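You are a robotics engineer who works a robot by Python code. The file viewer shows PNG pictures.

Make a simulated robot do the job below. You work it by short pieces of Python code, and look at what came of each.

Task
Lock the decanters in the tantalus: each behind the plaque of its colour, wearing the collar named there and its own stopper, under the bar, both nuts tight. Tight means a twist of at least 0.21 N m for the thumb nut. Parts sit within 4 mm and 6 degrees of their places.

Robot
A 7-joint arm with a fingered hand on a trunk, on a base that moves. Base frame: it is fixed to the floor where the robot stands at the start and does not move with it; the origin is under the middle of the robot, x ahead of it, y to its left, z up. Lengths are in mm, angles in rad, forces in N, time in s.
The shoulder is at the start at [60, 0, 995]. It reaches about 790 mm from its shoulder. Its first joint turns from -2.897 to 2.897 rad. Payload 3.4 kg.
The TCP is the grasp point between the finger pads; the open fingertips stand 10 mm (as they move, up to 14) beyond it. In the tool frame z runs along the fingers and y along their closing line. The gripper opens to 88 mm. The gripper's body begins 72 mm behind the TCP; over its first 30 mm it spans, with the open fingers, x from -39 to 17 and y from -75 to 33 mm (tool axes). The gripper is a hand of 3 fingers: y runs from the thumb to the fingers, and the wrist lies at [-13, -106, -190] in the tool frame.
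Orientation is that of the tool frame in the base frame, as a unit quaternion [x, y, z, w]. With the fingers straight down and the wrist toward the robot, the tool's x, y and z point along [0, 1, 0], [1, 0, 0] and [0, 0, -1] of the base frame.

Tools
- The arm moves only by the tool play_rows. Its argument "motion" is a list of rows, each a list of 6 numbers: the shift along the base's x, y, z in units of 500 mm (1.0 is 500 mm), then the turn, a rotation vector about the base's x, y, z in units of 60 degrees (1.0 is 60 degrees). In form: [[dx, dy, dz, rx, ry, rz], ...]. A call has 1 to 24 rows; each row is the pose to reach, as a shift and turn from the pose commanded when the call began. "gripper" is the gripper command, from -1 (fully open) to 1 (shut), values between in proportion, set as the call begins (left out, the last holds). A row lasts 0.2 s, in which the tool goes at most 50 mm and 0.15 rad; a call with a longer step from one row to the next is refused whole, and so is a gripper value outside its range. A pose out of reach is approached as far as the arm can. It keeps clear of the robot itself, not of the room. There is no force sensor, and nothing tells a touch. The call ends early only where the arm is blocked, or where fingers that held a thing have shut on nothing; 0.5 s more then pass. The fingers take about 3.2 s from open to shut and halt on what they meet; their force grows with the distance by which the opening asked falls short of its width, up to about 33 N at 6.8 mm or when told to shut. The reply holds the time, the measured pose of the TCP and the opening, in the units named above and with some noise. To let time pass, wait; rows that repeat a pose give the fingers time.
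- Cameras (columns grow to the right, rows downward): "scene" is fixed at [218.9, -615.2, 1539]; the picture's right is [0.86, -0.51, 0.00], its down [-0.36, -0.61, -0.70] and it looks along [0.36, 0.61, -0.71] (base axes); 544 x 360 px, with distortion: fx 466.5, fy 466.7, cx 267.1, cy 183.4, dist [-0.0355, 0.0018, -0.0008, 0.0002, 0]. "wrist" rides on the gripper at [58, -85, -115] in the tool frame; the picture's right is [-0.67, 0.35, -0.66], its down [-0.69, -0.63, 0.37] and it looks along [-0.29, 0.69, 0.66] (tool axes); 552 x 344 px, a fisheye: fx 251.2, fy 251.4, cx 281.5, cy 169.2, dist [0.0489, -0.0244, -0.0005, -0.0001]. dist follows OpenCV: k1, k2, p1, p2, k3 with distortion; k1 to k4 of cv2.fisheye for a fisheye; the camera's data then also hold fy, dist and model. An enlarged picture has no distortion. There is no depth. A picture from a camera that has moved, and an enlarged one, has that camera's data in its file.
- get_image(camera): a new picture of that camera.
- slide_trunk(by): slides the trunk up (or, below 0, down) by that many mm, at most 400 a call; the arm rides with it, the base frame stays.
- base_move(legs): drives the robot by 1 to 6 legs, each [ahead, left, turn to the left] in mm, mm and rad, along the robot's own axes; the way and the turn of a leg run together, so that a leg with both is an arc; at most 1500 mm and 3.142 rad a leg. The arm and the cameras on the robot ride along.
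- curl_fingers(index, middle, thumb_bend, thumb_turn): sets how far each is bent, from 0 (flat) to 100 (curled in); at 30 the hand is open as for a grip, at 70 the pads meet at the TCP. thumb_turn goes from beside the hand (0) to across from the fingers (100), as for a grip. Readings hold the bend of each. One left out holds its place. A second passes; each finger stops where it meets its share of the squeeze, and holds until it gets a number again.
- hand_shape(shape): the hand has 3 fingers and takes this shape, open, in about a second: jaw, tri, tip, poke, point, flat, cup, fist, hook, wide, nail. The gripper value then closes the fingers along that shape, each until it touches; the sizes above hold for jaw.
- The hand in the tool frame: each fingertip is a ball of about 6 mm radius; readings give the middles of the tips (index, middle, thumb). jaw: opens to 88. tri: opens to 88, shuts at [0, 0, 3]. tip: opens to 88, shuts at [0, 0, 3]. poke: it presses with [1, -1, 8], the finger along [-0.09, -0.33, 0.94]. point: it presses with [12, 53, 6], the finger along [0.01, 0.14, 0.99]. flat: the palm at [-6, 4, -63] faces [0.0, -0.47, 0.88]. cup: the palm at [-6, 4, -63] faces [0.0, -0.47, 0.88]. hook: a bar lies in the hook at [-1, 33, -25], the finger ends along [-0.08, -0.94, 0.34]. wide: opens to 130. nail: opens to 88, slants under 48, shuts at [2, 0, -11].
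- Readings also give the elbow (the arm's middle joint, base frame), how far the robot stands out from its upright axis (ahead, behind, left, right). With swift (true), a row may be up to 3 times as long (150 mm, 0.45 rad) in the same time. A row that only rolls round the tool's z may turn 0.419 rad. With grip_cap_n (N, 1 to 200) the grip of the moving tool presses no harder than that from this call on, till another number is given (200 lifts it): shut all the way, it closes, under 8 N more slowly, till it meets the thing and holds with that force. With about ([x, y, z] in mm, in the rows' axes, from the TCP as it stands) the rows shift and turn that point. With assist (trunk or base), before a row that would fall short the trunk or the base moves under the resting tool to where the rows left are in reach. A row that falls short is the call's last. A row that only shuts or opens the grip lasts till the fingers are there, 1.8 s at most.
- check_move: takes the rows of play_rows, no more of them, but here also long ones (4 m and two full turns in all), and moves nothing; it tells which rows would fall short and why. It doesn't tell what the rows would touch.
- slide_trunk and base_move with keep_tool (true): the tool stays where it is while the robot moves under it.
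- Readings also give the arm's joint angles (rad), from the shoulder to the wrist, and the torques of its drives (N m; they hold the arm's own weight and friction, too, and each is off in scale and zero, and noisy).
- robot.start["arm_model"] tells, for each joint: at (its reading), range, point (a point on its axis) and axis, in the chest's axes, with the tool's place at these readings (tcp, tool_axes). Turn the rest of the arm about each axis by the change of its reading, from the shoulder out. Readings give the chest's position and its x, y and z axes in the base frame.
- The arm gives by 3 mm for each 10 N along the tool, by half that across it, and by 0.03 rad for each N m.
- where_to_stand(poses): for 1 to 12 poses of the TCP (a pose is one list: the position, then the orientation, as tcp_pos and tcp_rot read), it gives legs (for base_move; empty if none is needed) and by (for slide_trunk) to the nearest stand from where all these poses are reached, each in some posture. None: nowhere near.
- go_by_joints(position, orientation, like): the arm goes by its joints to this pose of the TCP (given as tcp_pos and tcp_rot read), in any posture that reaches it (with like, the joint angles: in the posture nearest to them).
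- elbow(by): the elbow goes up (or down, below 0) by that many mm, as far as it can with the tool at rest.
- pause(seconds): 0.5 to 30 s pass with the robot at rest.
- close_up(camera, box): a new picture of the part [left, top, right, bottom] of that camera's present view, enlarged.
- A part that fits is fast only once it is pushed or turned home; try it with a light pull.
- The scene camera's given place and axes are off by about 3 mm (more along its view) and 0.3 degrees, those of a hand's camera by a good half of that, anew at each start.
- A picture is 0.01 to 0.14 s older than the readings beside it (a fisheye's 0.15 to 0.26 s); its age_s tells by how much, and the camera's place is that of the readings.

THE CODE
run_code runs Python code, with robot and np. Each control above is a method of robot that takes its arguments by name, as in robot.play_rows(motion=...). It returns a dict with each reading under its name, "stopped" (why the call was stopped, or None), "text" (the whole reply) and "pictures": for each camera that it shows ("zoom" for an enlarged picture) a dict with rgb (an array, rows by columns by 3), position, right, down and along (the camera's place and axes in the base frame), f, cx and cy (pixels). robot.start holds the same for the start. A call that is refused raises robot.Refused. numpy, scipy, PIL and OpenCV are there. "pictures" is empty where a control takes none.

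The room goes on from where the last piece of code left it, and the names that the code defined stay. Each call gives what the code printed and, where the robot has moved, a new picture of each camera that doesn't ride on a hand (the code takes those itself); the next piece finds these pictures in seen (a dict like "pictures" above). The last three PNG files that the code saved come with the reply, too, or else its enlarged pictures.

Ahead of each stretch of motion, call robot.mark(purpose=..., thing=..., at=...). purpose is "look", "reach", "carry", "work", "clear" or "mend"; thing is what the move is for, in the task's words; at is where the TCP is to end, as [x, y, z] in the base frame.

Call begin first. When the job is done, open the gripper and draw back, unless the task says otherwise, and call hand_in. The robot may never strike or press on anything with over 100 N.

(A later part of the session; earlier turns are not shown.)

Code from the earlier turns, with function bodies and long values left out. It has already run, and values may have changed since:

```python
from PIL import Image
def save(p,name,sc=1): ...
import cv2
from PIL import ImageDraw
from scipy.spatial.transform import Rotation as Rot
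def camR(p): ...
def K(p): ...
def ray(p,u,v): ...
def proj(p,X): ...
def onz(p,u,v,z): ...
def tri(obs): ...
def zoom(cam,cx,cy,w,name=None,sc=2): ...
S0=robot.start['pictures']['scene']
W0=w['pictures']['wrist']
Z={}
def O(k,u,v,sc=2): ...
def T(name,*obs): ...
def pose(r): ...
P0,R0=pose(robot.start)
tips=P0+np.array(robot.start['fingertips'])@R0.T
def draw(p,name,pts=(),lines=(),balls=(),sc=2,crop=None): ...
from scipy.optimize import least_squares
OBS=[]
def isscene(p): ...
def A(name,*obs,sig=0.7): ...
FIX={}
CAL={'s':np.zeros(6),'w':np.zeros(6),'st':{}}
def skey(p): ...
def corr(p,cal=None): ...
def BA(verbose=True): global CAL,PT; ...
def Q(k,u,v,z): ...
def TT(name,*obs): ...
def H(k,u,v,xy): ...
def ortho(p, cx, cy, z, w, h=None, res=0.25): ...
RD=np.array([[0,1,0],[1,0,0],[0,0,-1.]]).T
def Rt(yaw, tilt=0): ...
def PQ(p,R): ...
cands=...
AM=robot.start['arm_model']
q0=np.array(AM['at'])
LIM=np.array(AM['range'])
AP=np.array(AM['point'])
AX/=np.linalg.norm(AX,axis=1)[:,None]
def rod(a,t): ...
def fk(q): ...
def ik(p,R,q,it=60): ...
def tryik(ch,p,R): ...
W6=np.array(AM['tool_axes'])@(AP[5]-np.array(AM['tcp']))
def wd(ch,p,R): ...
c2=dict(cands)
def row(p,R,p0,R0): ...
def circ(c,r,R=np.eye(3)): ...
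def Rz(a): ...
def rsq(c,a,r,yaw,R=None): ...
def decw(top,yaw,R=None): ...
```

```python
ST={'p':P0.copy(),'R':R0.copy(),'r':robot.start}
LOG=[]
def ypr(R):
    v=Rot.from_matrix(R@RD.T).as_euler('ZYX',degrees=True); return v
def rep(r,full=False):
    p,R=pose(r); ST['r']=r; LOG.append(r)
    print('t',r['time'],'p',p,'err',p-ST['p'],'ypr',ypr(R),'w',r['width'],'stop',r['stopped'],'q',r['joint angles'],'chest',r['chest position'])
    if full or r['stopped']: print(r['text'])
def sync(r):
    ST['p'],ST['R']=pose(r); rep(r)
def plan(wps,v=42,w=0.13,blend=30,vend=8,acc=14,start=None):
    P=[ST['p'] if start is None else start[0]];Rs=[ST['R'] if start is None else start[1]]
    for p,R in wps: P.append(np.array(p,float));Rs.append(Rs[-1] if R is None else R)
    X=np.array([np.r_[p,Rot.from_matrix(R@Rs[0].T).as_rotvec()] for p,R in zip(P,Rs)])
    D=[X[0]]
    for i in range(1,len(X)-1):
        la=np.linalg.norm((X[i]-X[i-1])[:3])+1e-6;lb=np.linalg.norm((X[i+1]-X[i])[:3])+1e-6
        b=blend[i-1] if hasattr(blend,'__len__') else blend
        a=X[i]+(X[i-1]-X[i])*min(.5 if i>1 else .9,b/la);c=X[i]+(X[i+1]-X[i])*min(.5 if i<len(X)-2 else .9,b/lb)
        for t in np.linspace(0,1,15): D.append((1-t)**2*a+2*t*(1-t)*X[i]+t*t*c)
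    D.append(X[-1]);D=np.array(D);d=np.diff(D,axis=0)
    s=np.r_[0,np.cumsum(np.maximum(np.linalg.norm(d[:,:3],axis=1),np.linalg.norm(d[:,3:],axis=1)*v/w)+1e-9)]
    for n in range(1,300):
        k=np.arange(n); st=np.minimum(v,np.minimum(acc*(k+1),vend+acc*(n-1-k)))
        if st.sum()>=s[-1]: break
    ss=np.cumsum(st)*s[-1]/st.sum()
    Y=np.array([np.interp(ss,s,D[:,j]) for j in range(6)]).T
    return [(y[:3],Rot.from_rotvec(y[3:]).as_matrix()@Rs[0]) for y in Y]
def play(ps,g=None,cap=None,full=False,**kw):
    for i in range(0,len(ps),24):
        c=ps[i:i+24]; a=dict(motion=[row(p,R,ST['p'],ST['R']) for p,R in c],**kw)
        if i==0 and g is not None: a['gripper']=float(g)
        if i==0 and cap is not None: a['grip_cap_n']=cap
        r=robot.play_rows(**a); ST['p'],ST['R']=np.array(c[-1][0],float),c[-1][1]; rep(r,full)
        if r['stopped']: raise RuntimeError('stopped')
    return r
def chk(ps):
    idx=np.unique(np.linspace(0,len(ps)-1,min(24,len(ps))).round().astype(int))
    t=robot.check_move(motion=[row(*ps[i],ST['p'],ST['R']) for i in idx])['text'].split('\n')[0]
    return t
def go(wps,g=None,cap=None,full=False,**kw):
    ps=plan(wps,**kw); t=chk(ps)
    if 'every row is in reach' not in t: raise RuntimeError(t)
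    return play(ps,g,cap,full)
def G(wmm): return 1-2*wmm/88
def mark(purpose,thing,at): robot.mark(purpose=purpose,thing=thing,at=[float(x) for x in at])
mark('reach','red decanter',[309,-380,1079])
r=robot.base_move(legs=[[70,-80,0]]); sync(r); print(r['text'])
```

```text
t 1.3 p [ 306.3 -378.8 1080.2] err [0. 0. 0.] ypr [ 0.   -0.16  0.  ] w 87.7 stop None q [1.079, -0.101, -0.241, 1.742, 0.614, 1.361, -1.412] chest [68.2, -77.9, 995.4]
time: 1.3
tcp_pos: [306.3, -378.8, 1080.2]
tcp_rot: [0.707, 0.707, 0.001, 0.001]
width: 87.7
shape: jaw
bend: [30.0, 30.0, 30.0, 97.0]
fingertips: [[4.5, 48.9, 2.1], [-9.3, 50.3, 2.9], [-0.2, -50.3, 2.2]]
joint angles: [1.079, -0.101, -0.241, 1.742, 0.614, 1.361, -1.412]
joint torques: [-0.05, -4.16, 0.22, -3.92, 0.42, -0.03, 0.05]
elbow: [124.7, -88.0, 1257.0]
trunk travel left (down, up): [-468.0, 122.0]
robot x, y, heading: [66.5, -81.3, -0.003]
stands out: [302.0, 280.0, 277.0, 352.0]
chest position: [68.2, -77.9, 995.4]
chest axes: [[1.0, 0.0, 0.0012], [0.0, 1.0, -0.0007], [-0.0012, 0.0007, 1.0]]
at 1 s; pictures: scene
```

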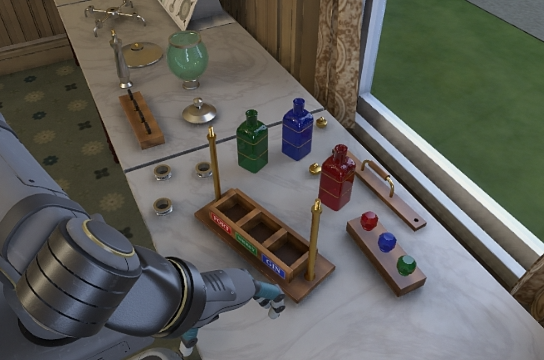

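```python
def corr(p,cal=None):
    cal=cal or CAL
    if p.get('done'): return p
    q=dict(p); Rb=p.get('Rb',None)
    if Rb is None:
        U,_,Vt=np.linalg.svd(camR(p));Rb=U@Vt;R=Rb
    else: R=camR(p)
    c=cal['s'] if isscene(p) else cal['w']+cal['st'].get(skey(p),0)
    q['position']=np.array(p['position'])+Rb.T@c[:3]
    D=Rot.from_rotvec(Rb.T@c[3:]/1000).as_matrix()
    q['right'],q['down'],q['along']=R@D.T; q['done']=True
    return q
def look(cam,X,half,n=400,full=None):
    # upright virtual pinhole picture centred on X, covering +-half mm
    full=full or (S0 if cam=='scene' else robot.get_image(camera='wrist')['pictures']['wrist'])
    X=np.array(X,float); uv=proj(corr(full),X)[0]; o,a=ray(full,*uv); dist=np.linalg.norm(X-o)
    H_,W_=full['rgb'].shape[:2]
    if (X-o)@full['along']<=0.25*dist: return None
    r=np.cross(a,[0,0,1.]);r/=np.linalg.norm(r);d=np.cross(a,r)
    t=np.linspace(0,2*np.pi,16)[:,None]; c=proj(full,o+a*dist+half*1.1*(r*np.cos(t)+d*np.sin(t)))
    l,tp=np.maximum(c.min(0),0);rr,b=np.minimum(c.max(0),[W_,H_])
    if rr-l<8 or b-tp<8: return None
    z=robot.close_up(camera=cam,box=[float(l),float(tp),float(rr),float(b)])['pictures']['zoom']
    f=n/2*dist/half; g=(np.arange(n)-(n-1)/2)/f; U,V=np.meshgrid(g,g)
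    m=proj(z,z['position']+a+U.reshape(-1,1)*r+V.reshape(-1,1)*d).reshape(n,n,2).astype(np.float32)
    U_,_,Vt=np.linalg.svd(camR(z))
    return dict(rgb=cv2.remap(np.asarray(z['rgb']).astype(np.uint8),m[...,0],m[...,1],cv2.INTER_CUBIC),position=z['position'],right=r,down=d,along=a,f=f,cx=(n-1)/2,cy=(n-1)/2,Rb=U_@Vt)
def overlay(p,pts=(),lines=(),balls=(),label=None,sc=1):
    im=Image.fromarray(np.asarray(p['rgb']).astype(np.uint8))
    if sc!=1: im=im.resize((int(im.width*sc),int(im.height*sc)),Image.LANCZOS)
    d=ImageDraw.Draw(im); p=corr(p); f=lambda X:(proj(p,X)+.5)*sc-.5
    for X in pts:
        u,v=f(X)[0]; d.line([u-5,v,u+5,v],fill=(255,0,255)); d.line([u,v-5,u,v+5],fill=(255,0,255))
    for L in lines: d.line([tuple(x) for x in f(L)],fill=(0,255,255))
    for X,rad in balls:
        v=X-p['position'];v/=np.linalg.norm(v);a=np.cross(v,[0,0,1.]);a/=np.linalg.norm(a);b=np.cross(v,a)
        t=np.linspace(0,2*np.pi,40)[:,None]; d.line([tuple(x) for x in f(X+rad*(a*np.cos(t)+b*np.sin(t)))],fill=(255,255,0))
    if label: d.text((4,4),label,fill=(255,255,0))
    return im
def montage(ims,name,cols=4):
    w=max(i.width for i in ims);h=max(i.height for i in ims);cols=min(cols,len(ims))
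    M=Image.new('RGB',(w*cols,h*((len(ims)+cols-1)//cols)))
    for i,im in enumerate(ims): M.paste(im,(w*(i%cols),h*(i//cols)))
    M.save(name)
def patch(p,X,e1,e2,w,h,res=.2):
    a=(np.arange(int(w/res))-(int(w/res)-1)/2)*res;b=(np.arange(int(h/res))-(int(h/res)-1)/2)*res
    A_,B_=np.meshgrid(a,b); m=proj(corr(p),np.array(X)+A_.reshape(-1,1)*e1+B_.reshape(-1,1)*e2).reshape(len(b),len(a),2).astype(np.float32)
    return cv2.remap(np.asarray(p['rgb']).astype(np.float32),m[...,0],m[...,1],cv2.INTER_LINEAR)
def peak(c):
    i,j=np.unravel_index(np.argmax(c),c.shape); s=c[i,j]; di=dj=0
    if 0<i<c.shape[0]-1 and 0<j<c.shape[1]-1:
        di=.5*(c[i-1,j]-c[i+1,j])/(c[i-1,j]-2*s+c[i+1,j]);dj=.5*(c[i,j-1]-c[i,j+1])/(c[i,j-1]-2*s+c[i,j+1])
    else: s=-1
    return j+dj-(c.shape[1]-1)/2,i+di-(c.shape[0]-1)/2,float(s)
EX,EY,EZ=np.eye(3)
def fitcirc(p,X,radii,rng=6,res=.2):
    n=int((max(radii)+1.5)/res)*2+1; m=int(rng/res); w=(n+2*m+.5)*res
    I=cv2.GaussianBlur(patch(p,X,EX,EY,w,w,res),(0,0),1.2); gx=cv2.Sobel(I,-1,1,0);gy=cv2.Sobel(I,-1,0,1)
    a=(gx*gx).sum(2);b=(gy*gy).sum(2);c=(gx*gy).sum(2); nn=(a+b+1e-6); k=np.sqrt(np.sqrt(nn))/nn
    g=(np.arange(n)-(n-1)/2)*res;U,V=np.meshgrid(g,g);rr=np.hypot(U,V);th=np.arctan2(V,U)
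    ring=sum(np.exp(-.5*((rr-r)/.25)**2)-.33*np.exp(-.5*((rr-r)/.75)**2) for r in radii); ring/=np.abs(ring).sum()
    sc=cv2.matchTemplate(((a-b)*k).astype(np.float32),(ring*np.cos(2*th)).astype(np.float32),cv2.TM_CCORR)+cv2.matchTemplate((2*c*k).astype(np.float32),(ring*np.sin(2*th)).astype(np.float32),cv2.TM_CCORR)
    dx,dy,s=peak(sc); return np.array(X)+np.array([dx,dy,0])*res,s
CIRC={'cP':[14.9,20.5],'cG':[14.9,20.5],'cS':[14.9,20.5],'gT':[9,13.7],'bT':[9,13.7],'rT':[9,13.7],'sr':[9.5],'sb':[9.5],'sg':[9.5],'hR':[5.3],'hL':[5.3]}
PT['hL']=Q('w3',429,348,PT['hR'][2]);print(PT['hL'])
REF={}
for k in CIRC:
    if k=='hL': continue
    REF[k]=look('scene',PT[k],30,300)
    for r0 in CIRC[k]:
        rs=np.arange(r0-1.5,r0+1.5,.1); ss=[fitcirc(REF[k],PT[k],[r],2)[1] for r in rs]; print(k,round(rs[np.argmax(ss)],1),round(max(ss),2),fitcirc(REF[k],PT[k],[rs[np.argmax(ss)]],2)[0]-PT[k])
W=robot.get_image(camera='wrist')['pictures']['wrist'];save(W,'w.png',2)
ps=plan([([520,-200,1070],Rt(10)),([640,-95,1020],Rt(15))]);print(len(ps),chk(ps))
```

```text
[816.61  47.22 788.73]
cP 14.7 3.11 [-0.09 -0.19  0.  ]
cP 19.8 4.17 [-0.09 -0.19  0.  ]
cG 14.7 3.85 [-0.15  0.13  0.  ]
cG 19.7 3.35 [-0.2   0.13  0.  ]
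cS 14.7 3.35 [-0.15  0.09  0.  ]
cS 19.8 4.08 [-0.16  0.07  0.  ]
gT 9.5 2.4 [0.45 0.88 0.  ]
gT 13.7 4.42 [-0.14 -0.28  0.  ]
bT 9.4 3.02 [0.22 0.5  0.  ]
bT 12.6 4.46 [0.24 0.55 0.  ]
rT 9.4 3.01 [0.56 0.38 0.  ]
rT 12.6 4.45 [0.6  0.41 0.  ]
sr 9.9 5.21 [0.01 0.   0.  ]
sb 9.9 4.59 [0.34 0.05 0.  ]
sg 9.9 5.49 [-0.18  0.1   0.  ]
hR 5.1 6.57 [-0.24 -0.27  0.  ]
14 every row is in reach
at 1 s; pictures: scene, w.png
```

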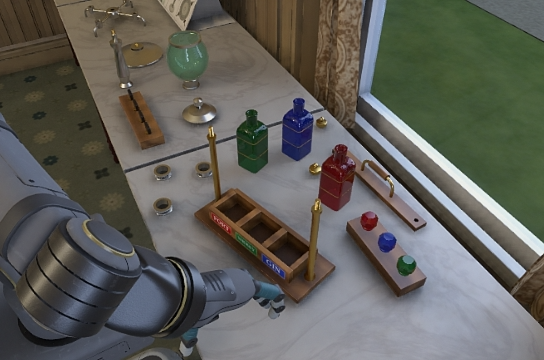

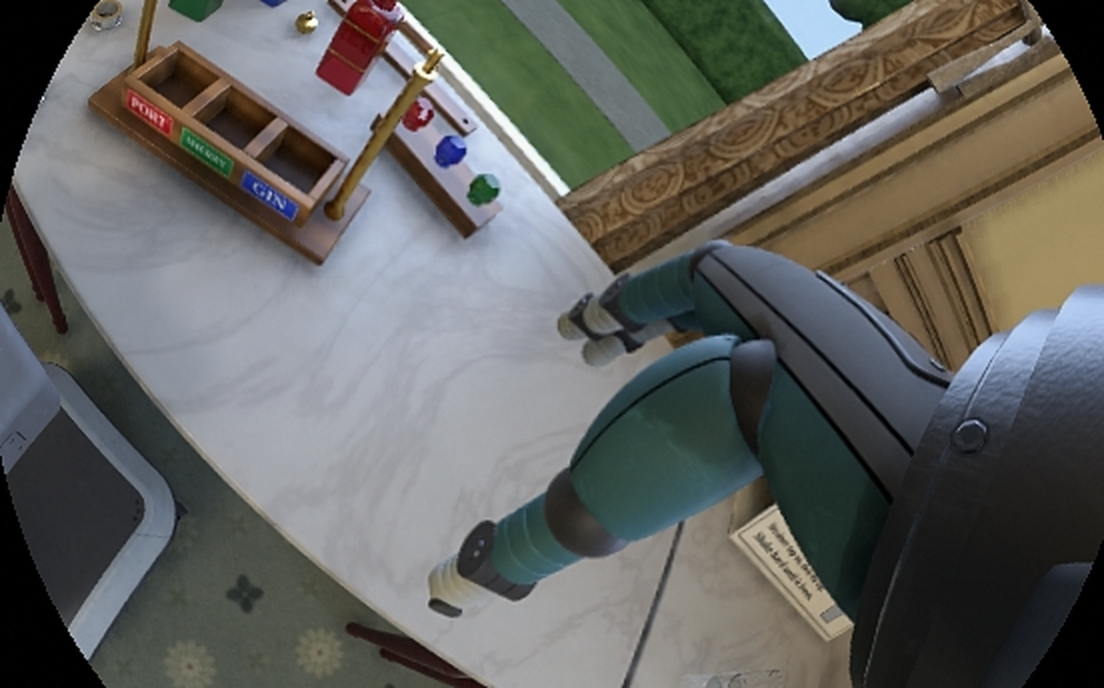

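```python
CIRC={'cP':[14.7,19.8],'cG':[14.7,19.8],'cS':[14.7,19.8],'gT':[9.4,12.6],'bT':[9.4,12.6],'rT':[9.4,12.6],'sr':[9.9],'sb':[9.9],'sg':[9.9],'hR':[5.1],'hL':[5.1],'pRs':[10.2],'pLs':[10.2]}
PT['pLs']=PT['pL']-[0,0,21.3]
for k,zz in (('pRs','r'),('pLs','t1')):
    rs=np.arange(8,12,.1); ss=[fitcirc(Z[zz],PT[k],[r],2)[1] for r in rs]; print(k,rs[np.argmax(ss)],max(ss)); CIRC[k]=[rs[np.argmax(ss)]]
    REF[k]=Z[zz]
PLQ={'qP':(PT['PORTtl']+PT['PORTbr'])/2,'qG':(PT['GINtl']+PT['GINbr'])/2};PLQ['qS']=(PLQ['qP']+PLQ['qG'])/2
eT=Rz(14.45)@EY
def hp(I,s1=1.5,s2=10):
    g=I.mean(2); return cv2.GaussianBlur(g,(0,0),s1)-cv2.GaussianBlur(g,(0,0),s2)
def addobs(k,p,X,sig_mm=.25):
    u,v=proj(corr(p),X)[0]; d=np.linalg.norm(X-p['position']); OBS.append((k,p,u,v,np.hypot(sig_mm,d*.0003)*p['f']/d))
OBS[:]=[o for o in OBS if not (o[0] in CIRC and isscene(o[1]))]
for k in CIRC:
    if k in REF: addobs(k,REF[k],fitcirc(REF[k],PT[k],CIRC[k],2)[0])
for k in PLQ: addobs(k,Z['t'],PLQ[k]); PT[k]=PLQ[k]
def fitplq(p,k,rng=6):
    o=[o for o in OBS if o[0]==k][0]; oo,d=ray(corr(o[1]),o[2],o[3]); X=oo+d*((PT[k]-oo)@d)
    t=hp(patch(Z['t'],X,eT,EZ,56.1,20.1)); I=hp(patch(p,X,eT,EZ,56.1+2*rng,20.1+2*rng))
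    dx,dy,s=peak(cv2.matchTemplate(I,t,cv2.TM_CCOEFF_NORMED)); return X+.2*(dx*eT+dy*EZ),s
for k in PLQ:
    X,s=fitplq(Z['w2'],k);print(k,X-PT[k],s);addobs(k,Z['w2'],X,.15)
LAST={}
def survey(keys=None,rng=6,name='a.png'):
    W=robot.get_image(camera='wrist')['pictures']['wrist'];ims=[];LAST.clear()
    for k in keys or list(CIRC)+list(PLQ):
        try: p=look('wrist',PT[k],42 if k in PLQ else max(CIRC[k])+12,300,W)
        except robot.Refused as e: p=None
        if p is None: continue
        if k in PLQ:
            X,s=fitplq(p,k,rng); L=[X+np.array([a*31*eT+b*12*EZ for a,b in((1,1),(1,-1),(-1,-1),(-1,1),(1,1))])]
        else:
            X,s=fitcirc(p,PT[k],CIRC[k],rng); L=[circ(X,r) for r in CIRC[k]]
        print(k,X-PT[k],round(s,2)); LAST[k]=(p,X); ims.append(overlay(p,lines=L,label=k))
    montage(ims,name); return W
def accept(*ks):
    for k in ks: addobs(k,*LAST[k],.15 if k in PLQ else .3)
W=survey()
```

```text
pRs 9.099999999999996 2.624333381652832
pLs 9.099999999999996 2.629061460494995
qP [ 0.04 -0.16  0.12] 0.974181056022644
qG [ 0.   -0.01 -0.12] 0.9744790196418762
qS [ 0.02 -0.08 -0.  ] 0.9654794931411743
cP [-6. -6.  0.] -1.0
cG [-2.8   2.61  0.  ] 2.26
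cS [-3.13  2.73  0.  ] 1.61
sr [-3.57  2.71  0.  ] 5.51
sb [-3.29  2.75  0.  ] 4.34
sg [-3.72  2.79  0.  ] 4.56
hR [-4.49  2.79  0.  ] 5.7
pRs [-4.06  3.21  0.  ] 5.89
qP [-1.4   5.45 -4.11] 0.95
qG [-1.13  4.4  -4.37] 0.97
qS [-1.29  5.   -4.25] 0.95
at 1 s; pictures: a.png
```

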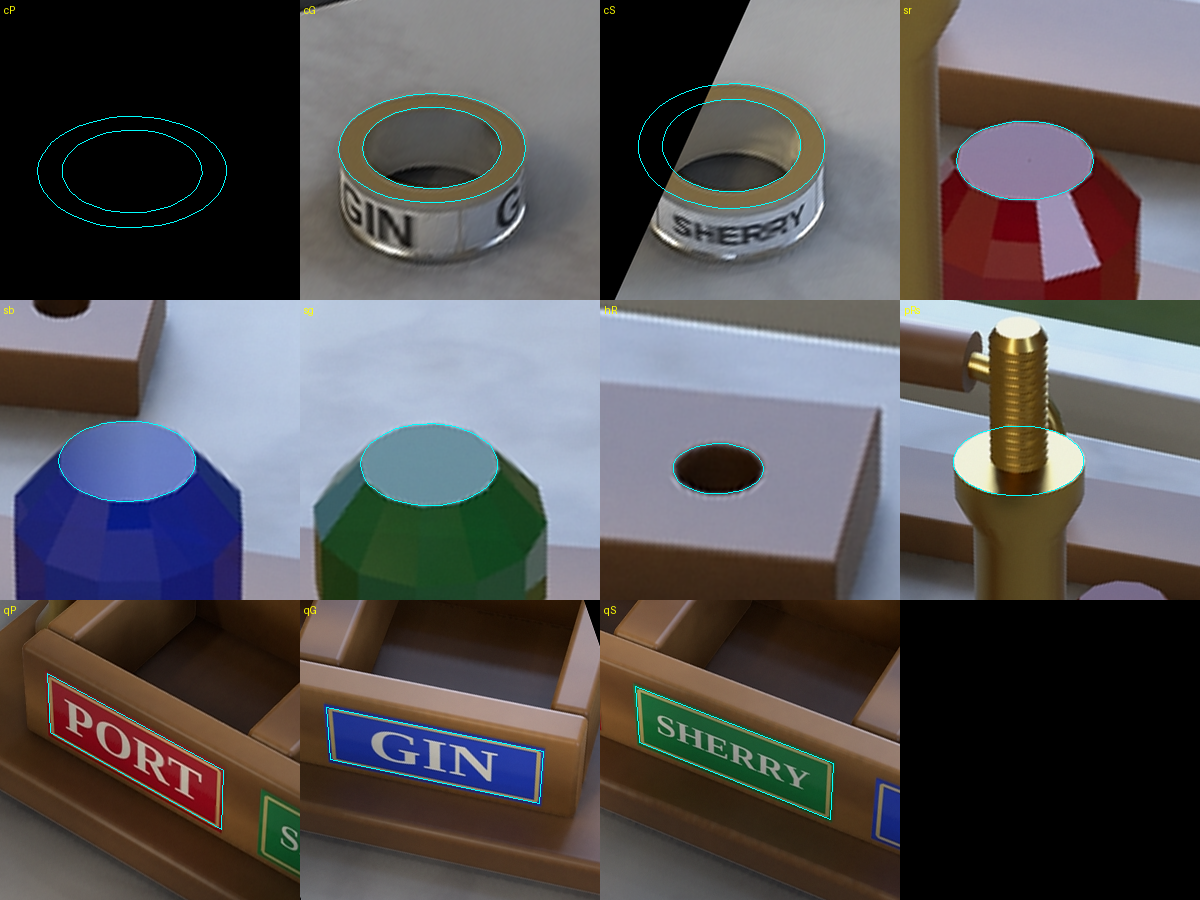

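```python
accept('cG','cS','sr','sb','sg','hR','pRs','qP','qG','qS')
def tipsw(r=None):
    r=r or ST['r']; p,R=pose(r); return p+np.array(r['fingertips'])@R.T
t1=tipsw(); print(W['position'],W['position']-W0['position'],W['along']-W0['along'])
Z['h3']=look('scene',t1.mean(0),70,500)
montage([overlay(Z['h3'],t1,balls=[(t,6) for t in t1],sc=2)],'a.png')
montage([overlay(Z['h1'],tips,balls=[(t,6) for t in tips],sc=2)],'b.png')
```

```text
[ 220.9 -319.5 1193.2] [ 66.6 -78.5  -1.4] [-0. -0. -0.]
at 1 s; pictures: a.png, b.png
```

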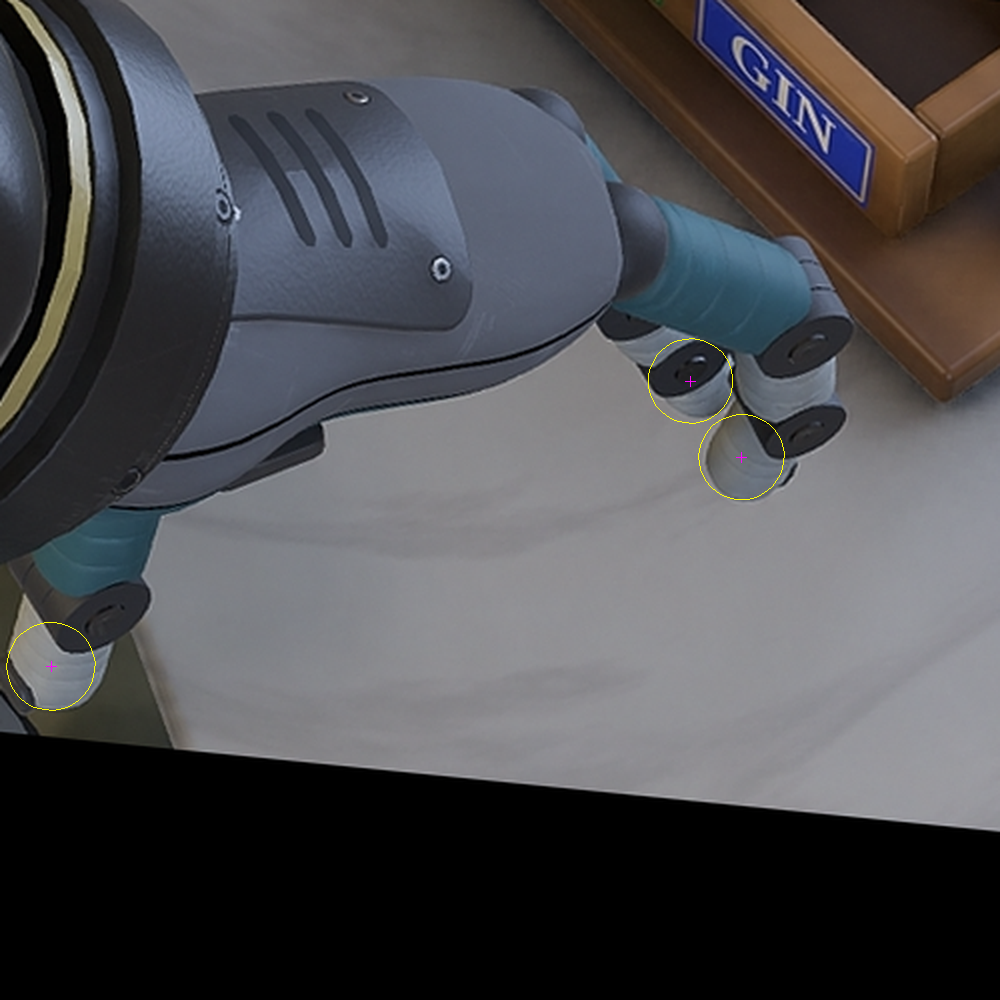

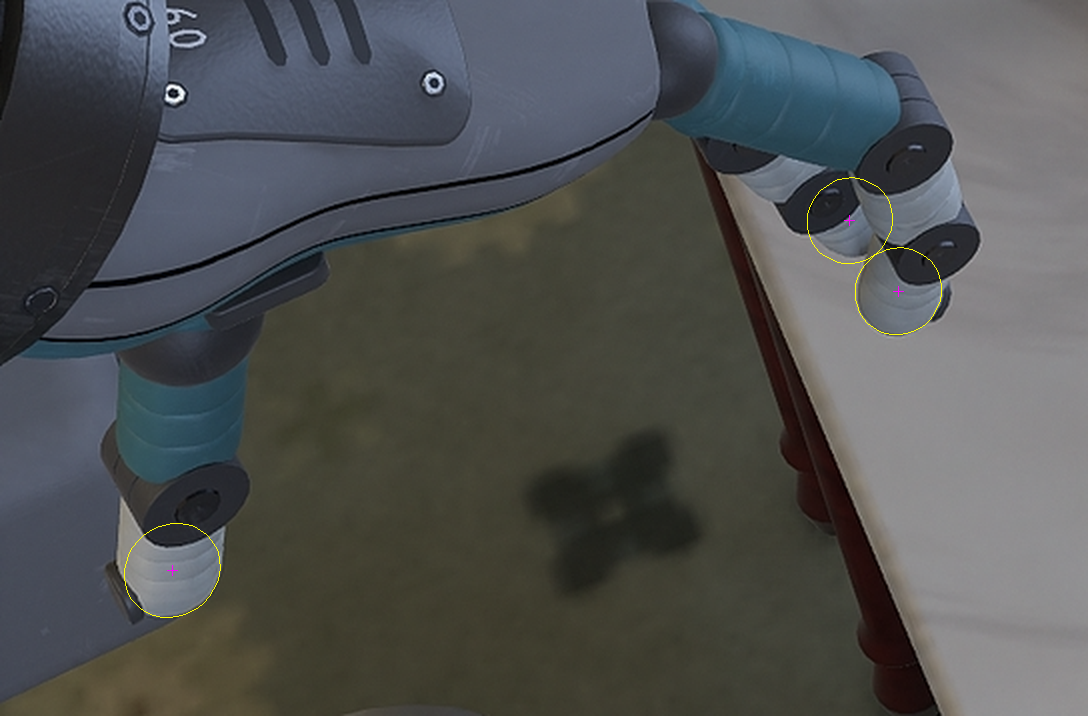

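```python
from scipy.sparse import lil_matrix
EQZ=[['cP','cG','cS'],['pL','pR'],['pLs','pRs'],['gT','bT','rT'],['sr','sb','sg'],['rk1','rk2','rk3'],['GINtl','PORTtl'],['GINbr','PORTbr'],['hL','hR']]
VERT=[['pR','pRs'],['pL','pLs']]
OBS[:]=[o for o in OBS if o[0] not in FIX]
A('tm0',('h1',899,293),sig=5);A('tt0',('h1',171,568),sig=5)
FIX['tm1']=t1[1];FIX['tt1']=t1[2]
A('tm1',('h3',750,458),sig=5);A('tt1',('h3',58,668),sig=5)
def BA(verbose=True):
    global CAL
    from collections import Counter
    cnt=Counter(n for n,s in {(o[0],skey(o[1])) for o in OBS})
    names=sorted(n for n in cnt if n not in FIX and cnt[n]>1); ob=[o for o in OBS if o[0] in names or o[0] in FIX]
    sts=sorted({skey(o[1]) for o in ob if not isscene(o[1])})
    x0=np.r_[CAL['s'],CAL['w'],np.ravel([CAL['st'].get(s,np.zeros(6)) for s in sts]),np.ravel([PT[n] if n in PT else tri([(corr(o[1]),o[2],o[3]) for o in ob if o[0]==n])[0] for n in names])]
    alln=names+list(FIX); ip=np.array([alln.index(o[0]) for o in ob]); ic=np.array([0 if isscene(o[1]) else 1+sts.index(skey(o[1])) for o in ob])
    O_=np.array([o[1]['position'] for o in ob]); D_=np.array([ray(*o[1:4])[1] for o in ob]); Rb=np.array([o[1].get('Rb',camR(o[1])) for o in ob])
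    sg=np.array([o[4]/o[1]['f'] for o in ob]); FX=np.array(list(FIX.values())); k0=12+6*len(sts)
    E1=np.cross(D_,EZ);E1/=np.linalg.norm(E1,axis=1)[:,None];E2=np.cross(D_,E1)
    def ores(x):
        C=np.r_[x[None,:6],x[6:12]+x[12:k0].reshape(-1,6)][ic]; P=np.r_[x[k0:].reshape(-1,3),FX]
        v=P[ip]-O_-np.einsum('nij,ni->nj',Rb,C[:,:3]); v=Rot.from_rotvec(-np.einsum('nij,ni->nj',Rb,C[:,3:])/1000).apply(v)
        return np.c_[(v*E1).sum(1),(v*E2).sum(1)],np.linalg.norm(v,axis=1),P
    def res(x):
        e,d,P=ores(x); r=[(e/(d*sg)[:,None]).ravel(),x[:6]/np.array([3,3,5,5.2,5.2,5.2]),(x[6:12]-[.75,.15,2.4,-.4,1.4,.4])/np.array([1.2,1.2,1.8,3,3,3]),(x[12:k0].reshape(-1,6)/np.array([.9,.9,.9,1.3,1.3,1.3])).ravel()]
        for g in EQZ:
            z=P[[alln.index(n) for n in g if n in names],2]
            if len(z)>1: r.append((z-z.mean())/.15)
        for a,b in VERT:
            if a in names and b in names: r.append((P[alln.index(a)]-P[alln.index(b)])[:2]/.2)
        return np.concatenate(r)
    s=least_squares(res,x0,loss='soft_l1',f_scale=2); x=s.x; sd=np.sqrt(np.diag(np.linalg.inv(s.jac.T@s.jac)))
    CAL={'s':x[:6],'w':x[6:12],'st':{k:x[12+6*i:18+6*i] for i,k in enumerate(sts)}}; PT.update(dict(zip(names,x[k0:].reshape(-1,3))))
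    print('cost',round(s.cost,1),'n',len(s.fun)-len(x)); print('scene',CAL['s'],sd[:6]); print('wrist',CAL['w'],sd[6:12])
    e,d,P=ores(x)
    if verbose is True:
        for k in sts: print(np.array(k),CAL['st'][k])
    for i,n in enumerate(names):
        if verbose is True or (verbose and n in verbose): print(n,PT[n],sd[k0+3*i:][:3],'maxerr',np.abs(e[ip==i]).max().round(1))
BA(['rT','pR','cS','hR'])
YT=14.45
tgt=PT['rT']+Rz(15)@[0,2,25]
mark('reach','red decanter',tgt-[0,0,42])
r=go([([600,-153,1060],Rt(12)),(tgt+[0,0,45],Rt(15)),(tgt,None)],g=G(56),blend=[60,35])
W=survey(); save(W,'w.png',2)
```

```text
cost 11.3 n 77
scene [-2.5  -2.61  4.74  4.83 -3.38  0.5 ] [1.73 1.66 3.27 2.66 3.02 2.58]
wrist [ 1.47  0.32  4.22 -0.94  2.25  0.65] [1.25 0.92 1.47 2.46 2.41 2.38]
cS [368.05  96.41 793.49] [2.24 4.97 4.59] maxerr 1.3
hR [ 812.17 -216.46  790.63] [5.2  2.47 4.16] maxerr 0.1
pR [ 539.49 -218.3  1004.07] [2.32 1.78 2.16] maxerr 0.2
rT [707.47 -69.53 926.62] [4.02 3.06 2.99] maxerr 0.3
t 5.0 p [708.4 -66.7 953. ] err [1.45 0.89 1.38] ypr [14.7  -0.09  0.07] w 56.3 stop None q [0.255, 0.606, 0.3, 1.253, 0.033, 0.684, -0.337] chest [66.9, -78.4, 995.3]
gT [-0.61 -2.56  0.  ] 0.42
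bT [-1.71 -0.08  0.  ] 4.14
rT [-2.36 -2.28  0.  ] 4.83
sr [-2.35 -0.63  0.  ] 3.71
hR [-3.61  1.18  0.  ] 0.51
hL [-5.72 -2.94  0.  ] 6.59
at 5 s; pictures: scene, a.png, w.png
```

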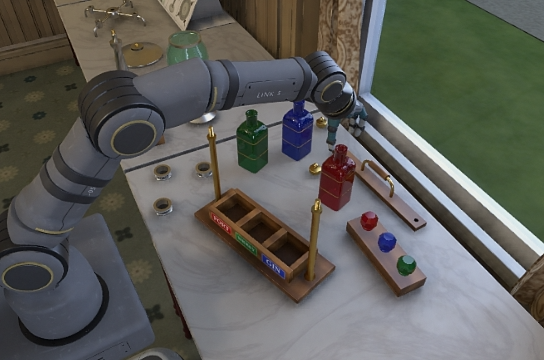

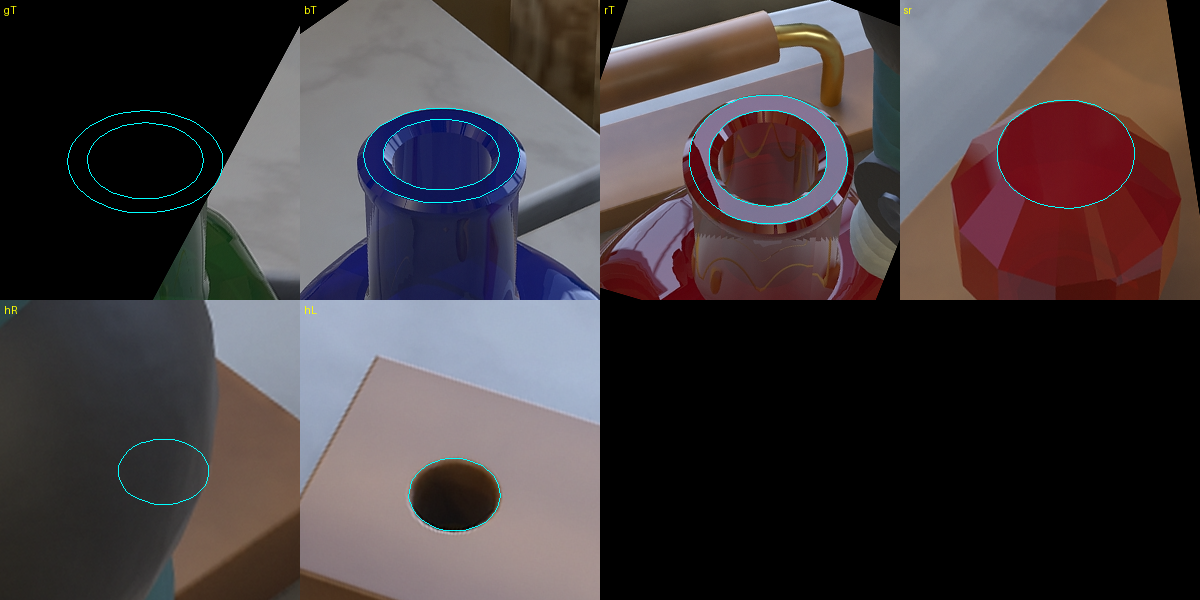

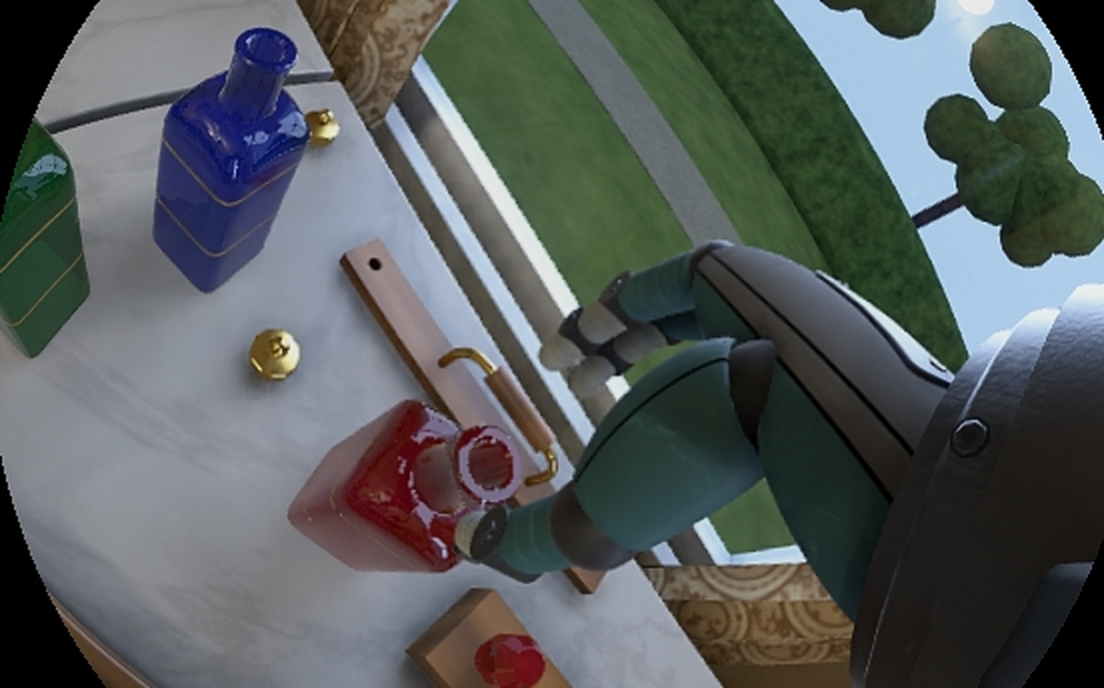

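```python
accept('bT','rT','sr','hL'); A('hL',('w3',429,348),('w2',878,240.5))
t2=tipsw(); print(ST['r']['fingertips'],ST['r']['bend'])
OBS[:]=[o for o in OBS if o[0] not in ('tm0','tt0')]
import inspect
BA()
# nominal camera mount in the tool frame
def mount(W,r):
    p,R=pose(r); return R.T@(W['position']-p), R.T@camR(W).T
MS=[mount(W0,robot.start),mount(W,ST['r'])]; print(MS)
def fkw(r):
    t,R,_,_=fk(r['joint angles']); C=np.array(r['chest axes']).T; return np.array(r['chest position'])+C@t,C@R
print([fkw(r)[0]-pose(r)[0] for r in [robot.start]+LOG])
CM=np.array([58,-85,-115.]); CR=Rot.from_matrix([m[1] for m in MS]).mean().as_matrix()
def toolof(W):
    U,_,Vt=np.linalg.svd(W.get('Rb',camR(W)));Rb=U@Vt; c=CAL['st'].get(skey(W),np.zeros(6))
    R=Rot.from_rotvec(Rb.T@c[3:]/1000).as_matrix()@Rb.T@CR.T; return W['position']+Rb.T@c[:3]-R@CM,R
def tipsW(W): p,R=toolof(W); return p+np.array(ST['r']['fingertips'])@R.T
t2=tipsW(W); print(toolof(W)[0])
Z['h4']=look('scene',t2.mean(0),50,500);Z['h5']=look('wrist',t2.mean(0),50,500)
montage([overlay(Z[k],t2,balls=[(t,6) for t in t2],sc=1.5) for k in ('h4','h5')],'a.png')
```

```text
[[5.9, 33.5, 4.2], [-8.2, 33.6, 2.6], [0.4, -34.8, 1.8]] [45.0, 44.0, 45.0, 100.0]
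cost 12.6 n 84
scene [-2.7  -2.07  6.44  4.84 -4.11  0.63] [1.7  1.58 2.14 2.07 2.52 2.26]
wrist [ 1.78  0.46  4.52 -1.07  1.81  0.23] [1.25 0.91 1.59 1.98 2.04 1.9 ]
[ 154.3 -241.  1194.6] [-0.69  0.34 -0.77 -0.07 -0.23  0.08]
[ 220.9 -319.5 1193.2] [ 1.44 -0.14  1.22  0.02 -0.01  0.35]
[ 610.2  -32.9 1066.6] [ 0.05 -0.02  0.16 -0.07  0.32 -0.47]
GINbr [ 491.42 -205.    800.14] [1.42 1.38 2.05] maxerr 0.4
GINtl [ 476.7  -146.12  824.36] [1.4  1.42 2.02] maxerr 0.1
PORTbr [454.89 -61.37 800.16] [1.44 1.64 2.06] maxerr 0.7
PORTtl [439.57  -3.54 824.37] [1.45 1.73 2.02] maxerr 0.1
bT [720.67 107.78 928.46] [1.85 1.77 1.84] maxerr 1.4
baseFL [416.34  37.43 791.97] [2.85 5.25 6.33] maxerr 0.1
baseFR [ 490.43 -250.56  793.66] [2.26 2.06 4.02] maxerr 0.3
cG [493.89 155.67 795.31] [2.12 2.98 2.95] maxerr 1.1
cP [406.05 196.1  795.3 ] [1.91 3.08 2.96] maxerr 1.4
cS [366.99  94.4  795.31] [1.67 2.68 2.96] maxerr 1.2
frBL [514.81  25.93 827.75] [2.56 3.45 4.04] maxerr 0.2
gT [607.58 123.68 928.45] [1.71 1.8  1.84] maxerr 1.4
hL [808.7   42.78 792.1 ] [2.23 1.72 2.27] maxerr 0.4
hR [ 809.27 -216.85  792.09] [2.39 1.52 2.27] maxerr 0.0
n1 [717.25  22.41 801.82] [2.46 2.21 2.73] maxerr 0.2
pL [ 472.96   32.32 1004.78] [1.33 1.75 1.67] maxerr 0.3
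pR [ 537.9  -218.88 1004.78] [1.18 1.17 1.66] maxerr 0.2
pRs [ 537.87 -218.82  983.93] [1.18 1.17 1.67] maxerr 0.4
qG [ 483.78 -175.64  812.48] [1.35 1.28 1.86] maxerr 0.1
qP [447.18 -32.87 812.59] [1.46 1.52 1.99] maxerr 0.1
qS [ 465.41 -104.28  812.63] [1.39 1.37 1.9 ] maxerr 0.1
rT [704.2  -71.53 928.48] [1.64 1.33 1.82] maxerr 0.4
rk1 [ 672.79 -155.87  807.93] [1.82 1.54 2.11] maxerr 0.3
rk2 [ 716.78 -338.63  807.92] [1.93 1.45 2.11] maxerr 0.6
rk3 [ 658.19 -333.5   807.93] [1.74 1.4  2.11] maxerr 0.7
sb [ 695.36 -246.89  843.39] [1.69 1.34 1.85] maxerr 0.6
sg [ 690.41 -306.51  843.39] [1.69 1.33 1.85] maxerr 0.6
sr [ 700.27 -187.24  843.38] [1.66 1.35 1.84] maxerr 0.2
[(array([  58.5 ,  -84.27, -116.04]), array([[-0.67, -0.69, -0.29],
       [ 0.35, -0.63,  0.69],
       [-0.66,  0.36,  0.66]])), (array([  57.75,  -86.23, -113.67]), array([[-0.67, -0.69, -0.29],
       [ 0.35, -0.63,  0.69],
       [-0.66,  0.36,  0.66]]))]
[array([1.51, 0.07, 1.5 ]), array([ 2.12,  1.17, -0.15]), array([-0.71, -0.6 , -0.51])]
[707.49 -67.31 951.66]
at 5 s; pictures: a.png
```

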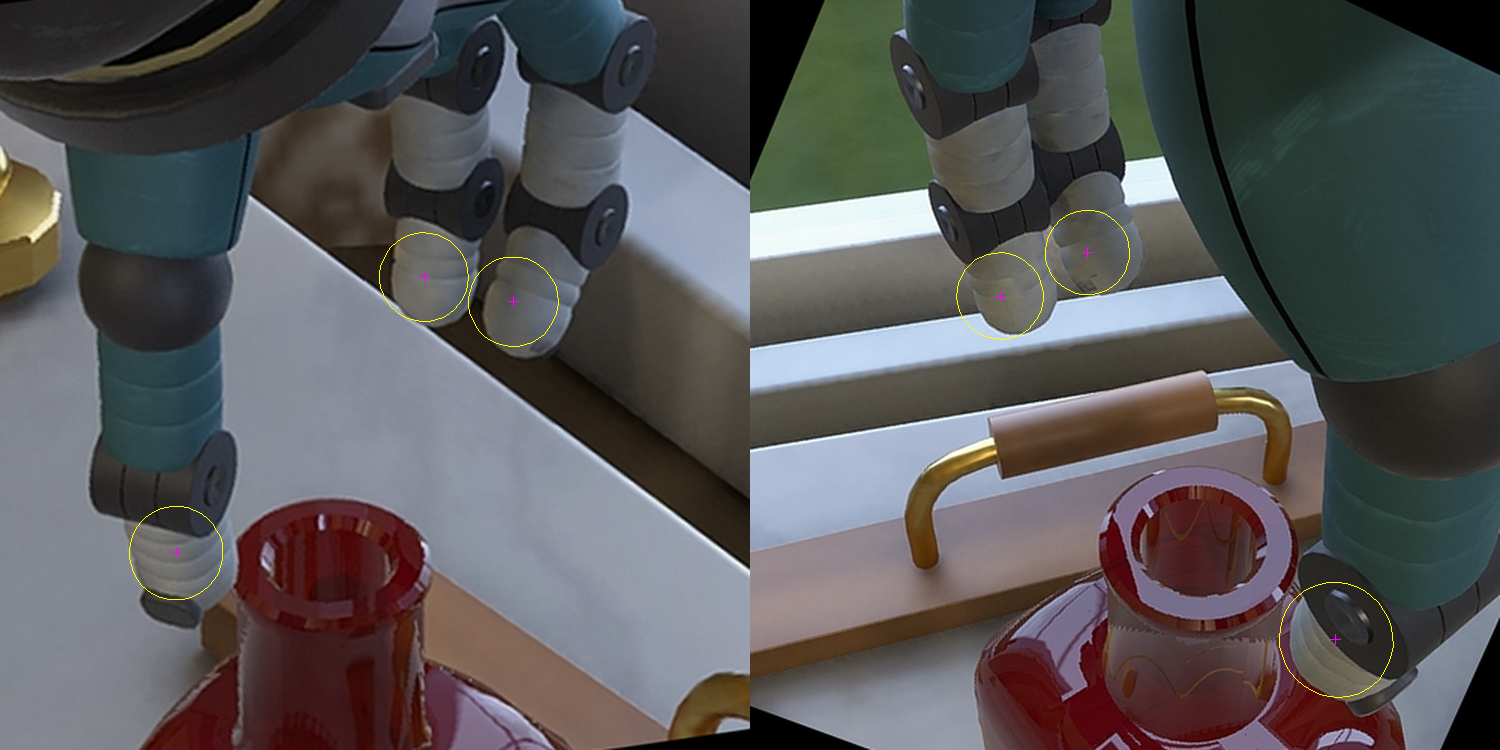

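```python
OBS[:]=[o for o in OBS if o[0] not in FIX]
W1=[o[1] for o in OBS if abs(o[1]['position'][0]-220.9)<.1][0]; W2=W
TP={}
for i,(Wk,rr) in enumerate(((W0,robot.start),(W1,LOG[0]),(W2,LOG[1]))):
    for n,t in zip('imt',rr['fingertips']): TP['t%s%d'%(n,i)]=(Wk,np.array(t))
A('tm0',('h1',899,293),('h2',704,320),sig=3);A('tt0',('h1',171,568),('h2',421,790),sig=5);A('ti0',('h2',658,273),sig=2)
A('tm1',('h3',750,458),sig=3);A('tt1',('h3',58,668),sig=4)
A('ti2',('h4',432,283,1.5),('h5',264,294,1.5),sig=3);A('tm2',('h4',527,313,1.5),('h5',350,252,1.5),sig=3);A('tt2',('h4',178,560,1.5),sig=5)
STA={}  # station -> (prior mean in camera axes, stand)
STAND=1
def station(W,r=None,stand=None):
    p,R=pose(r or ST['r']); Rb=W.get('Rb',camR(W)); Rtool=Rb.T@CR.T
    STA[skey(W)]=(np.r_[Rb@(p+Rtool@CM-W['position'])/2,0,0,0],STAND if stand is None else stand)
station(W0,robot.start,0);station(W1,LOG[0]);station(W2,LOG[1])
def BA(verbose=True):
    global CAL
    from collections import Counter
    cnt=Counter(n for n,s in {(o[0],skey(o[1])) for o in OBS})
    names=sorted(n for n in cnt if n not in TP and cnt[n]>1); ob=[o for o in OBS if o[0] in names or o[0] in TP]
    sts=sorted({skey(o[1]) for o in ob if not isscene(o[1])}); stands=sorted({STA[s][1] for s in sts}|{STAND})
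    k1=12+6*len(sts);k0=k1+3*len(stands)
    x0=np.r_[CAL['s'],CAL['w'],np.ravel([CAL['st'].get(s,np.zeros(6)) for s in sts]),np.zeros(3*len(stands)),np.ravel([PT[n] if n in PT else tri([(corr(o[1]),o[2],o[3]) for o in ob if o[0]==n])[0] for n in names])]
    alln=names+list(TP); ip=np.array([alln.index(o[0]) for o in ob]); ic=np.array([0 if isscene(o[1]) else 1+sts.index(skey(o[1])) for o in ob])
    O_=np.array([o[1]['position'] for o in ob]); D_=np.array([ray(*o[1:4])[1] for o in ob]); Rb=np.array([o[1].get('Rb',camR(o[1])) for o in ob])
    sg=np.array([o[4]/o[1]['f'] for o in ob]); SR=np.array([Rb[list(ic).index(i+1)] for i in range(len(sts))]); SP=np.array(sts)
    tpi=np.array([sts.index(skey(v[0])) for v in TP.values()]); tpv=np.array([SR[i].T@CR.T@(v[1]-CM) for i,v in zip(tpi,TP.values())])
    SM=np.array([STA[s][0] for s in sts]); SI=np.array([stands.index(STA[s][1]) for s in sts]); ssg=np.array([[.01]*3 if s==STAND else [3,3,3] for s in stands])
    E1=np.cross(D_,EZ);E1/=np.linalg.norm(E1,axis=1)[:,None];E2=np.cross(D_,E1); tw=lambda R,v:np.einsum('nij,ni->nj',R,v); tc=lambda R,v:np.einsum('nij,nj->ni',R,v)
    def ores(x):
        S=x[12:k1].reshape(-1,6); C=np.r_[x[None,:6],x[6:12]+S][ic]
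        FX=SP[tpi]+tw(SR,S[:,:3])[tpi]+Rot.from_rotvec(tw(SR,S[:,3:])[tpi]/1000).apply(tpv)
        P=np.r_[x[k0:].reshape(-1,3),FX]
        v=P[ip]-O_-tw(Rb,C[:,:3]); v=Rot.from_rotvec(-tw(Rb,C[:,3:])/1000).apply(v)
        return np.c_[(v*E1).sum(1),(v*E2).sum(1)],np.linalg.norm(v,axis=1),P
    def res(x):
        e,d,P=ores(x); B=x[k1:k0].reshape(-1,3); b=B[SI]; om=b[:,2:]*EZ
        off=np.c_[tc(SR,b*[1,1,0]+np.cross(om/1000,SP)),tc(SR,om)]
        r=[(e/(d*sg)[:,None]).ravel(),x[:6]/np.array([3,3,5,5.2,5.2,5.2]),x[6:12]/np.array([1.7,1.7,2.5,3,3,3]),((x[12:k1].reshape(-1,6)-SM-off)/np.array([.7,.7,.7,1.3,1.3,1.3])).ravel(),(B/ssg).ravel()]
        for g in EQZ:
            z=P[[alln.index(n) for n in g if n in names],2]
            if len(z)>1: r.append((z-z.mean())/.15)
        for a,b in VERT:
            if a in names and b in names: r.append((P[alln.index(a)]-P[alln.index(b)])[:2]/.2)
        return np.concatenate(r)
    s=least_squares(res,x0,loss='soft_l1',f_scale=2); x=s.x; sd=np.sqrt(np.diag(np.linalg.inv(s.jac.T@s.jac)))
    CAL={'s':x[:6],'w':x[6:12],'st':{k:x[12+6*i:18+6*i] for i,k in enumerate(sts)}}; PT.update(dict(zip(names,x[k0:].reshape(-1,3))))
    print('cost',round(s.cost,1),'n',len(s.fun)-len(x)); print('scene',CAL['s'],sd[:6]); print('wrist',CAL['w'],sd[6:12]);print('stands',x[k1:k0],sd[k1:k0])
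    e,d,P=ores(x)
    if verbose is True:
        for k in sts: print(np.array(k),CAL['st'][k])
    for i,n in enumerate(names):
        if verbose is True or (verbose and n in verbose): print(n,PT[n],sd[k0+3*i:][:3],'maxerr',np.abs(e[ip==i]).max().round(1))
BA()
print(toolof(W)[0]-ST['p'],ypr(toolof(W)[1]))
```

```text
cost 18.4 n 104
scene [-2.9  -2.47  5.03  6.16 -4.97 -0.4 ] [1.62 1.48 1.65 1.85 2.02 2.17]
wrist [ 1.05 -0.69  3.9   0.27  2.5   0.48] [0.48 0.46 0.87 1.85 2.03 1.84]
stands [-1.97  0.93 -0.48  0.   -0.   -0.  ] [1.13 1.22 1.7  0.01 0.01 0.01]
[ 154.3 -241.  1194.6] [-1.54  1.27 -1.72  0.15  0.29  0.76]
[ 220.9 -319.5 1193.2] [ 1.38  0.22 -0.11 -0.79  0.25  0.05]
[ 610.2  -32.9 1066.6] [ 0.34 -0.75  0.03  0.09  0.06 -0.31]
GINbr [ 491.72 -203.12  799.86] [1.03 0.99 1.47] maxerr 0.4
GINtl [ 476.86 -144.11  824.22] [1.   1.05 1.43] maxerr 0.1
PORTbr [454.96 -59.04 799.88] [1.02 1.32 1.47] maxerr 0.7
PORTtl [439.49  -1.09 824.23] [1.03 1.42 1.44] maxerr 0.2
bT [721.01 110.27 929.3 ] [1.16 1.28 0.97] maxerr 1.4
baseFL [416.    39.57 792.27] [2.61 5.13 6.13] maxerr 0.1
baseFR [ 490.85 -248.76  793.17] [2.06 1.83 3.74] maxerr 0.3
cG [493.62 158.1  795.72] [1.59 2.76 2.51] maxerr 1.0
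cP [405.49 198.67 795.72] [1.38 2.89 2.52] maxerr 1.1
cS [366.44  96.5  795.72] [1.19 2.51 2.52] maxerr 1.2
frBL [514.74  28.24 828.08] [2.27 3.3  3.75] maxerr 0.2
gT [607.51 126.18 929.3 ] [1.13 1.39 0.97] maxerr 1.5
hL [809.37  45.14 792.84] [1.51 1.18 1.49] maxerr 0.4
hR [ 809.85 -215.1   792.84] [1.64 0.96 1.48] maxerr 0.1
n1 [717.46  24.66 802.64] [1.83 1.87 2.17] maxerr 0.3
pL [ 472.95   35.15 1004.93] [0.99 1.41 0.87] maxerr 0.4
pR [ 538.32 -217.03 1004.93] [0.84 0.73 0.85] maxerr 0.2
pRs [ 538.29 -216.97  984.2 ] [0.84 0.72 0.83] maxerr 0.4
qG [ 484.05 -173.61  812.19] [0.94 0.84 1.17] maxerr 0.2
qP [447.02 -30.65 812.69] [1.01 1.16 1.39] maxerr 0.1
qS [ 465.47 -102.11  812.51] [0.96 0.97 1.25] maxerr 0.2
rT [704.51 -69.51 929.32] [0.94 0.78 0.94] maxerr 0.5
rk1 [ 673.42 -153.79  808.11] [1.22 1.07 1.39] maxerr 0.3
rk2 [ 717.65 -337.04  808.1 ] [1.41 0.93 1.39] maxerr 0.5
rk3 [ 658.88 -331.97  808.11] [1.25 0.9  1.39] maxerr 0.6
sb [ 695.95 -245.18  843.85] [1.09 0.79 1.  ] maxerr 0.6
sg [ 691.02 -304.97  843.85] [1.12 0.79 1.  ] maxerr 0.8
sr [ 700.83 -185.38  843.85] [1.01 0.79 0.99] maxerr 0.1
[0.9  0.78 0.56] [14.72 -0.11  0.06]
at 5 s; pictures: none, as the robot has not moved
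```

```python
ST['p']=ST['p']+[.9,.8,.6]; ST['R']=Rz(-.25)@ST['R']
def decw(top,yaw=0,R=None):
    R=Rz(yaw) if R is None else R; z=R[:,2]; top=np.array(top)
    return [circ(top,12.6,R),circ(top,9.4,R),rsq(top-148.5*z,27.5,6,0,R),rsq(top-105.5*z,27.7,6,0,R),rsq(top-60.5*z,27.7,6,0,R)]
def grip(g,cap=None,n=1,full=False): return play([(ST['p'],ST['R'])]*n,g,cap,full)
tgt=PT['rT']+Rz(15)@[0,1,-15]
mark('reach','red decanter',tgt)
go([(tgt,Rt(15))],g=G(42),v=20)
r=grip(1,full=True)
def both(X,half,name,n=600,**kw):
    global VW,VS
    W=robot.get_image(camera='wrist')['pictures']['wrist']; station(W); CAL['st'].setdefault(skey(W),STA[skey(W)][0])
    VS=look('scene',X,half,n);VW=look('wrist',X,half,n,W)
    montage([overlay(p,**kw) for p in (VS,VW) if p is not None],name); return W
W=both(PT['rT']-[0,0,65],95,'a.png',n=700,lines=decw(PT['rT'],15))
```

```text
t 6.2 p [705.  -69.6 914.1] err [ 0.75 -1.06 -0.22] ypr [15.27  0.    0.  ] w 40.4 stop None q [0.276, 0.634, 0.311, 1.342, 0.045, 0.574, -0.377] chest [66.9, -78.4, 995.3]
t 8.4 p [705.2 -69.4 914.2] err [ 0.95 -0.86 -0.12] ypr [15.27 -0.16 -0.02] w 17.0 stop None q [0.276, 0.634, 0.311, 1.342, 0.045, 0.574, -0.377] chest [67.0, -78.3, 995.3]
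time: 8.4
tcp_pos: [705.2, -69.4, 914.2]
tcp_rot: [0.607, 0.795, 0.001, 0.001]
width: 17.0
shape: jaw
bend: [63.0, 62.0, 60.0, 100.0]
fingertips: [[3.4, 13.8, 2.9], [-10.1, 14.9, 3.8], [1.5, -16.9, 2.3]]
joint angles: [0.276, 0.634, 0.311, 1.342, 0.045, 0.574, -0.377]
joint torques: [0.54, -9.22, 0.9, -4.22, 0.04, -0.21, 0.06]
elbow: [302.7, -118.0, 1184.9]
joints allow a turn about the tool's z of: [1.571, -0.873]
trunk travel left (down, up): [-468.0, 122.0]
robot x, y, heading: [66.5, -81.2, -0.003]
stands out: [686.0, 280.0, 277.0, 277.0]
chest position: [67.0, -78.3, 995.3]
chest axes: [[1.0, 0.0, -0.0001], [0.0, 1.0, -0.0005], [0.0001, 0.0005, 1.0]]
at 8 s; pictures: scene, a.png
```

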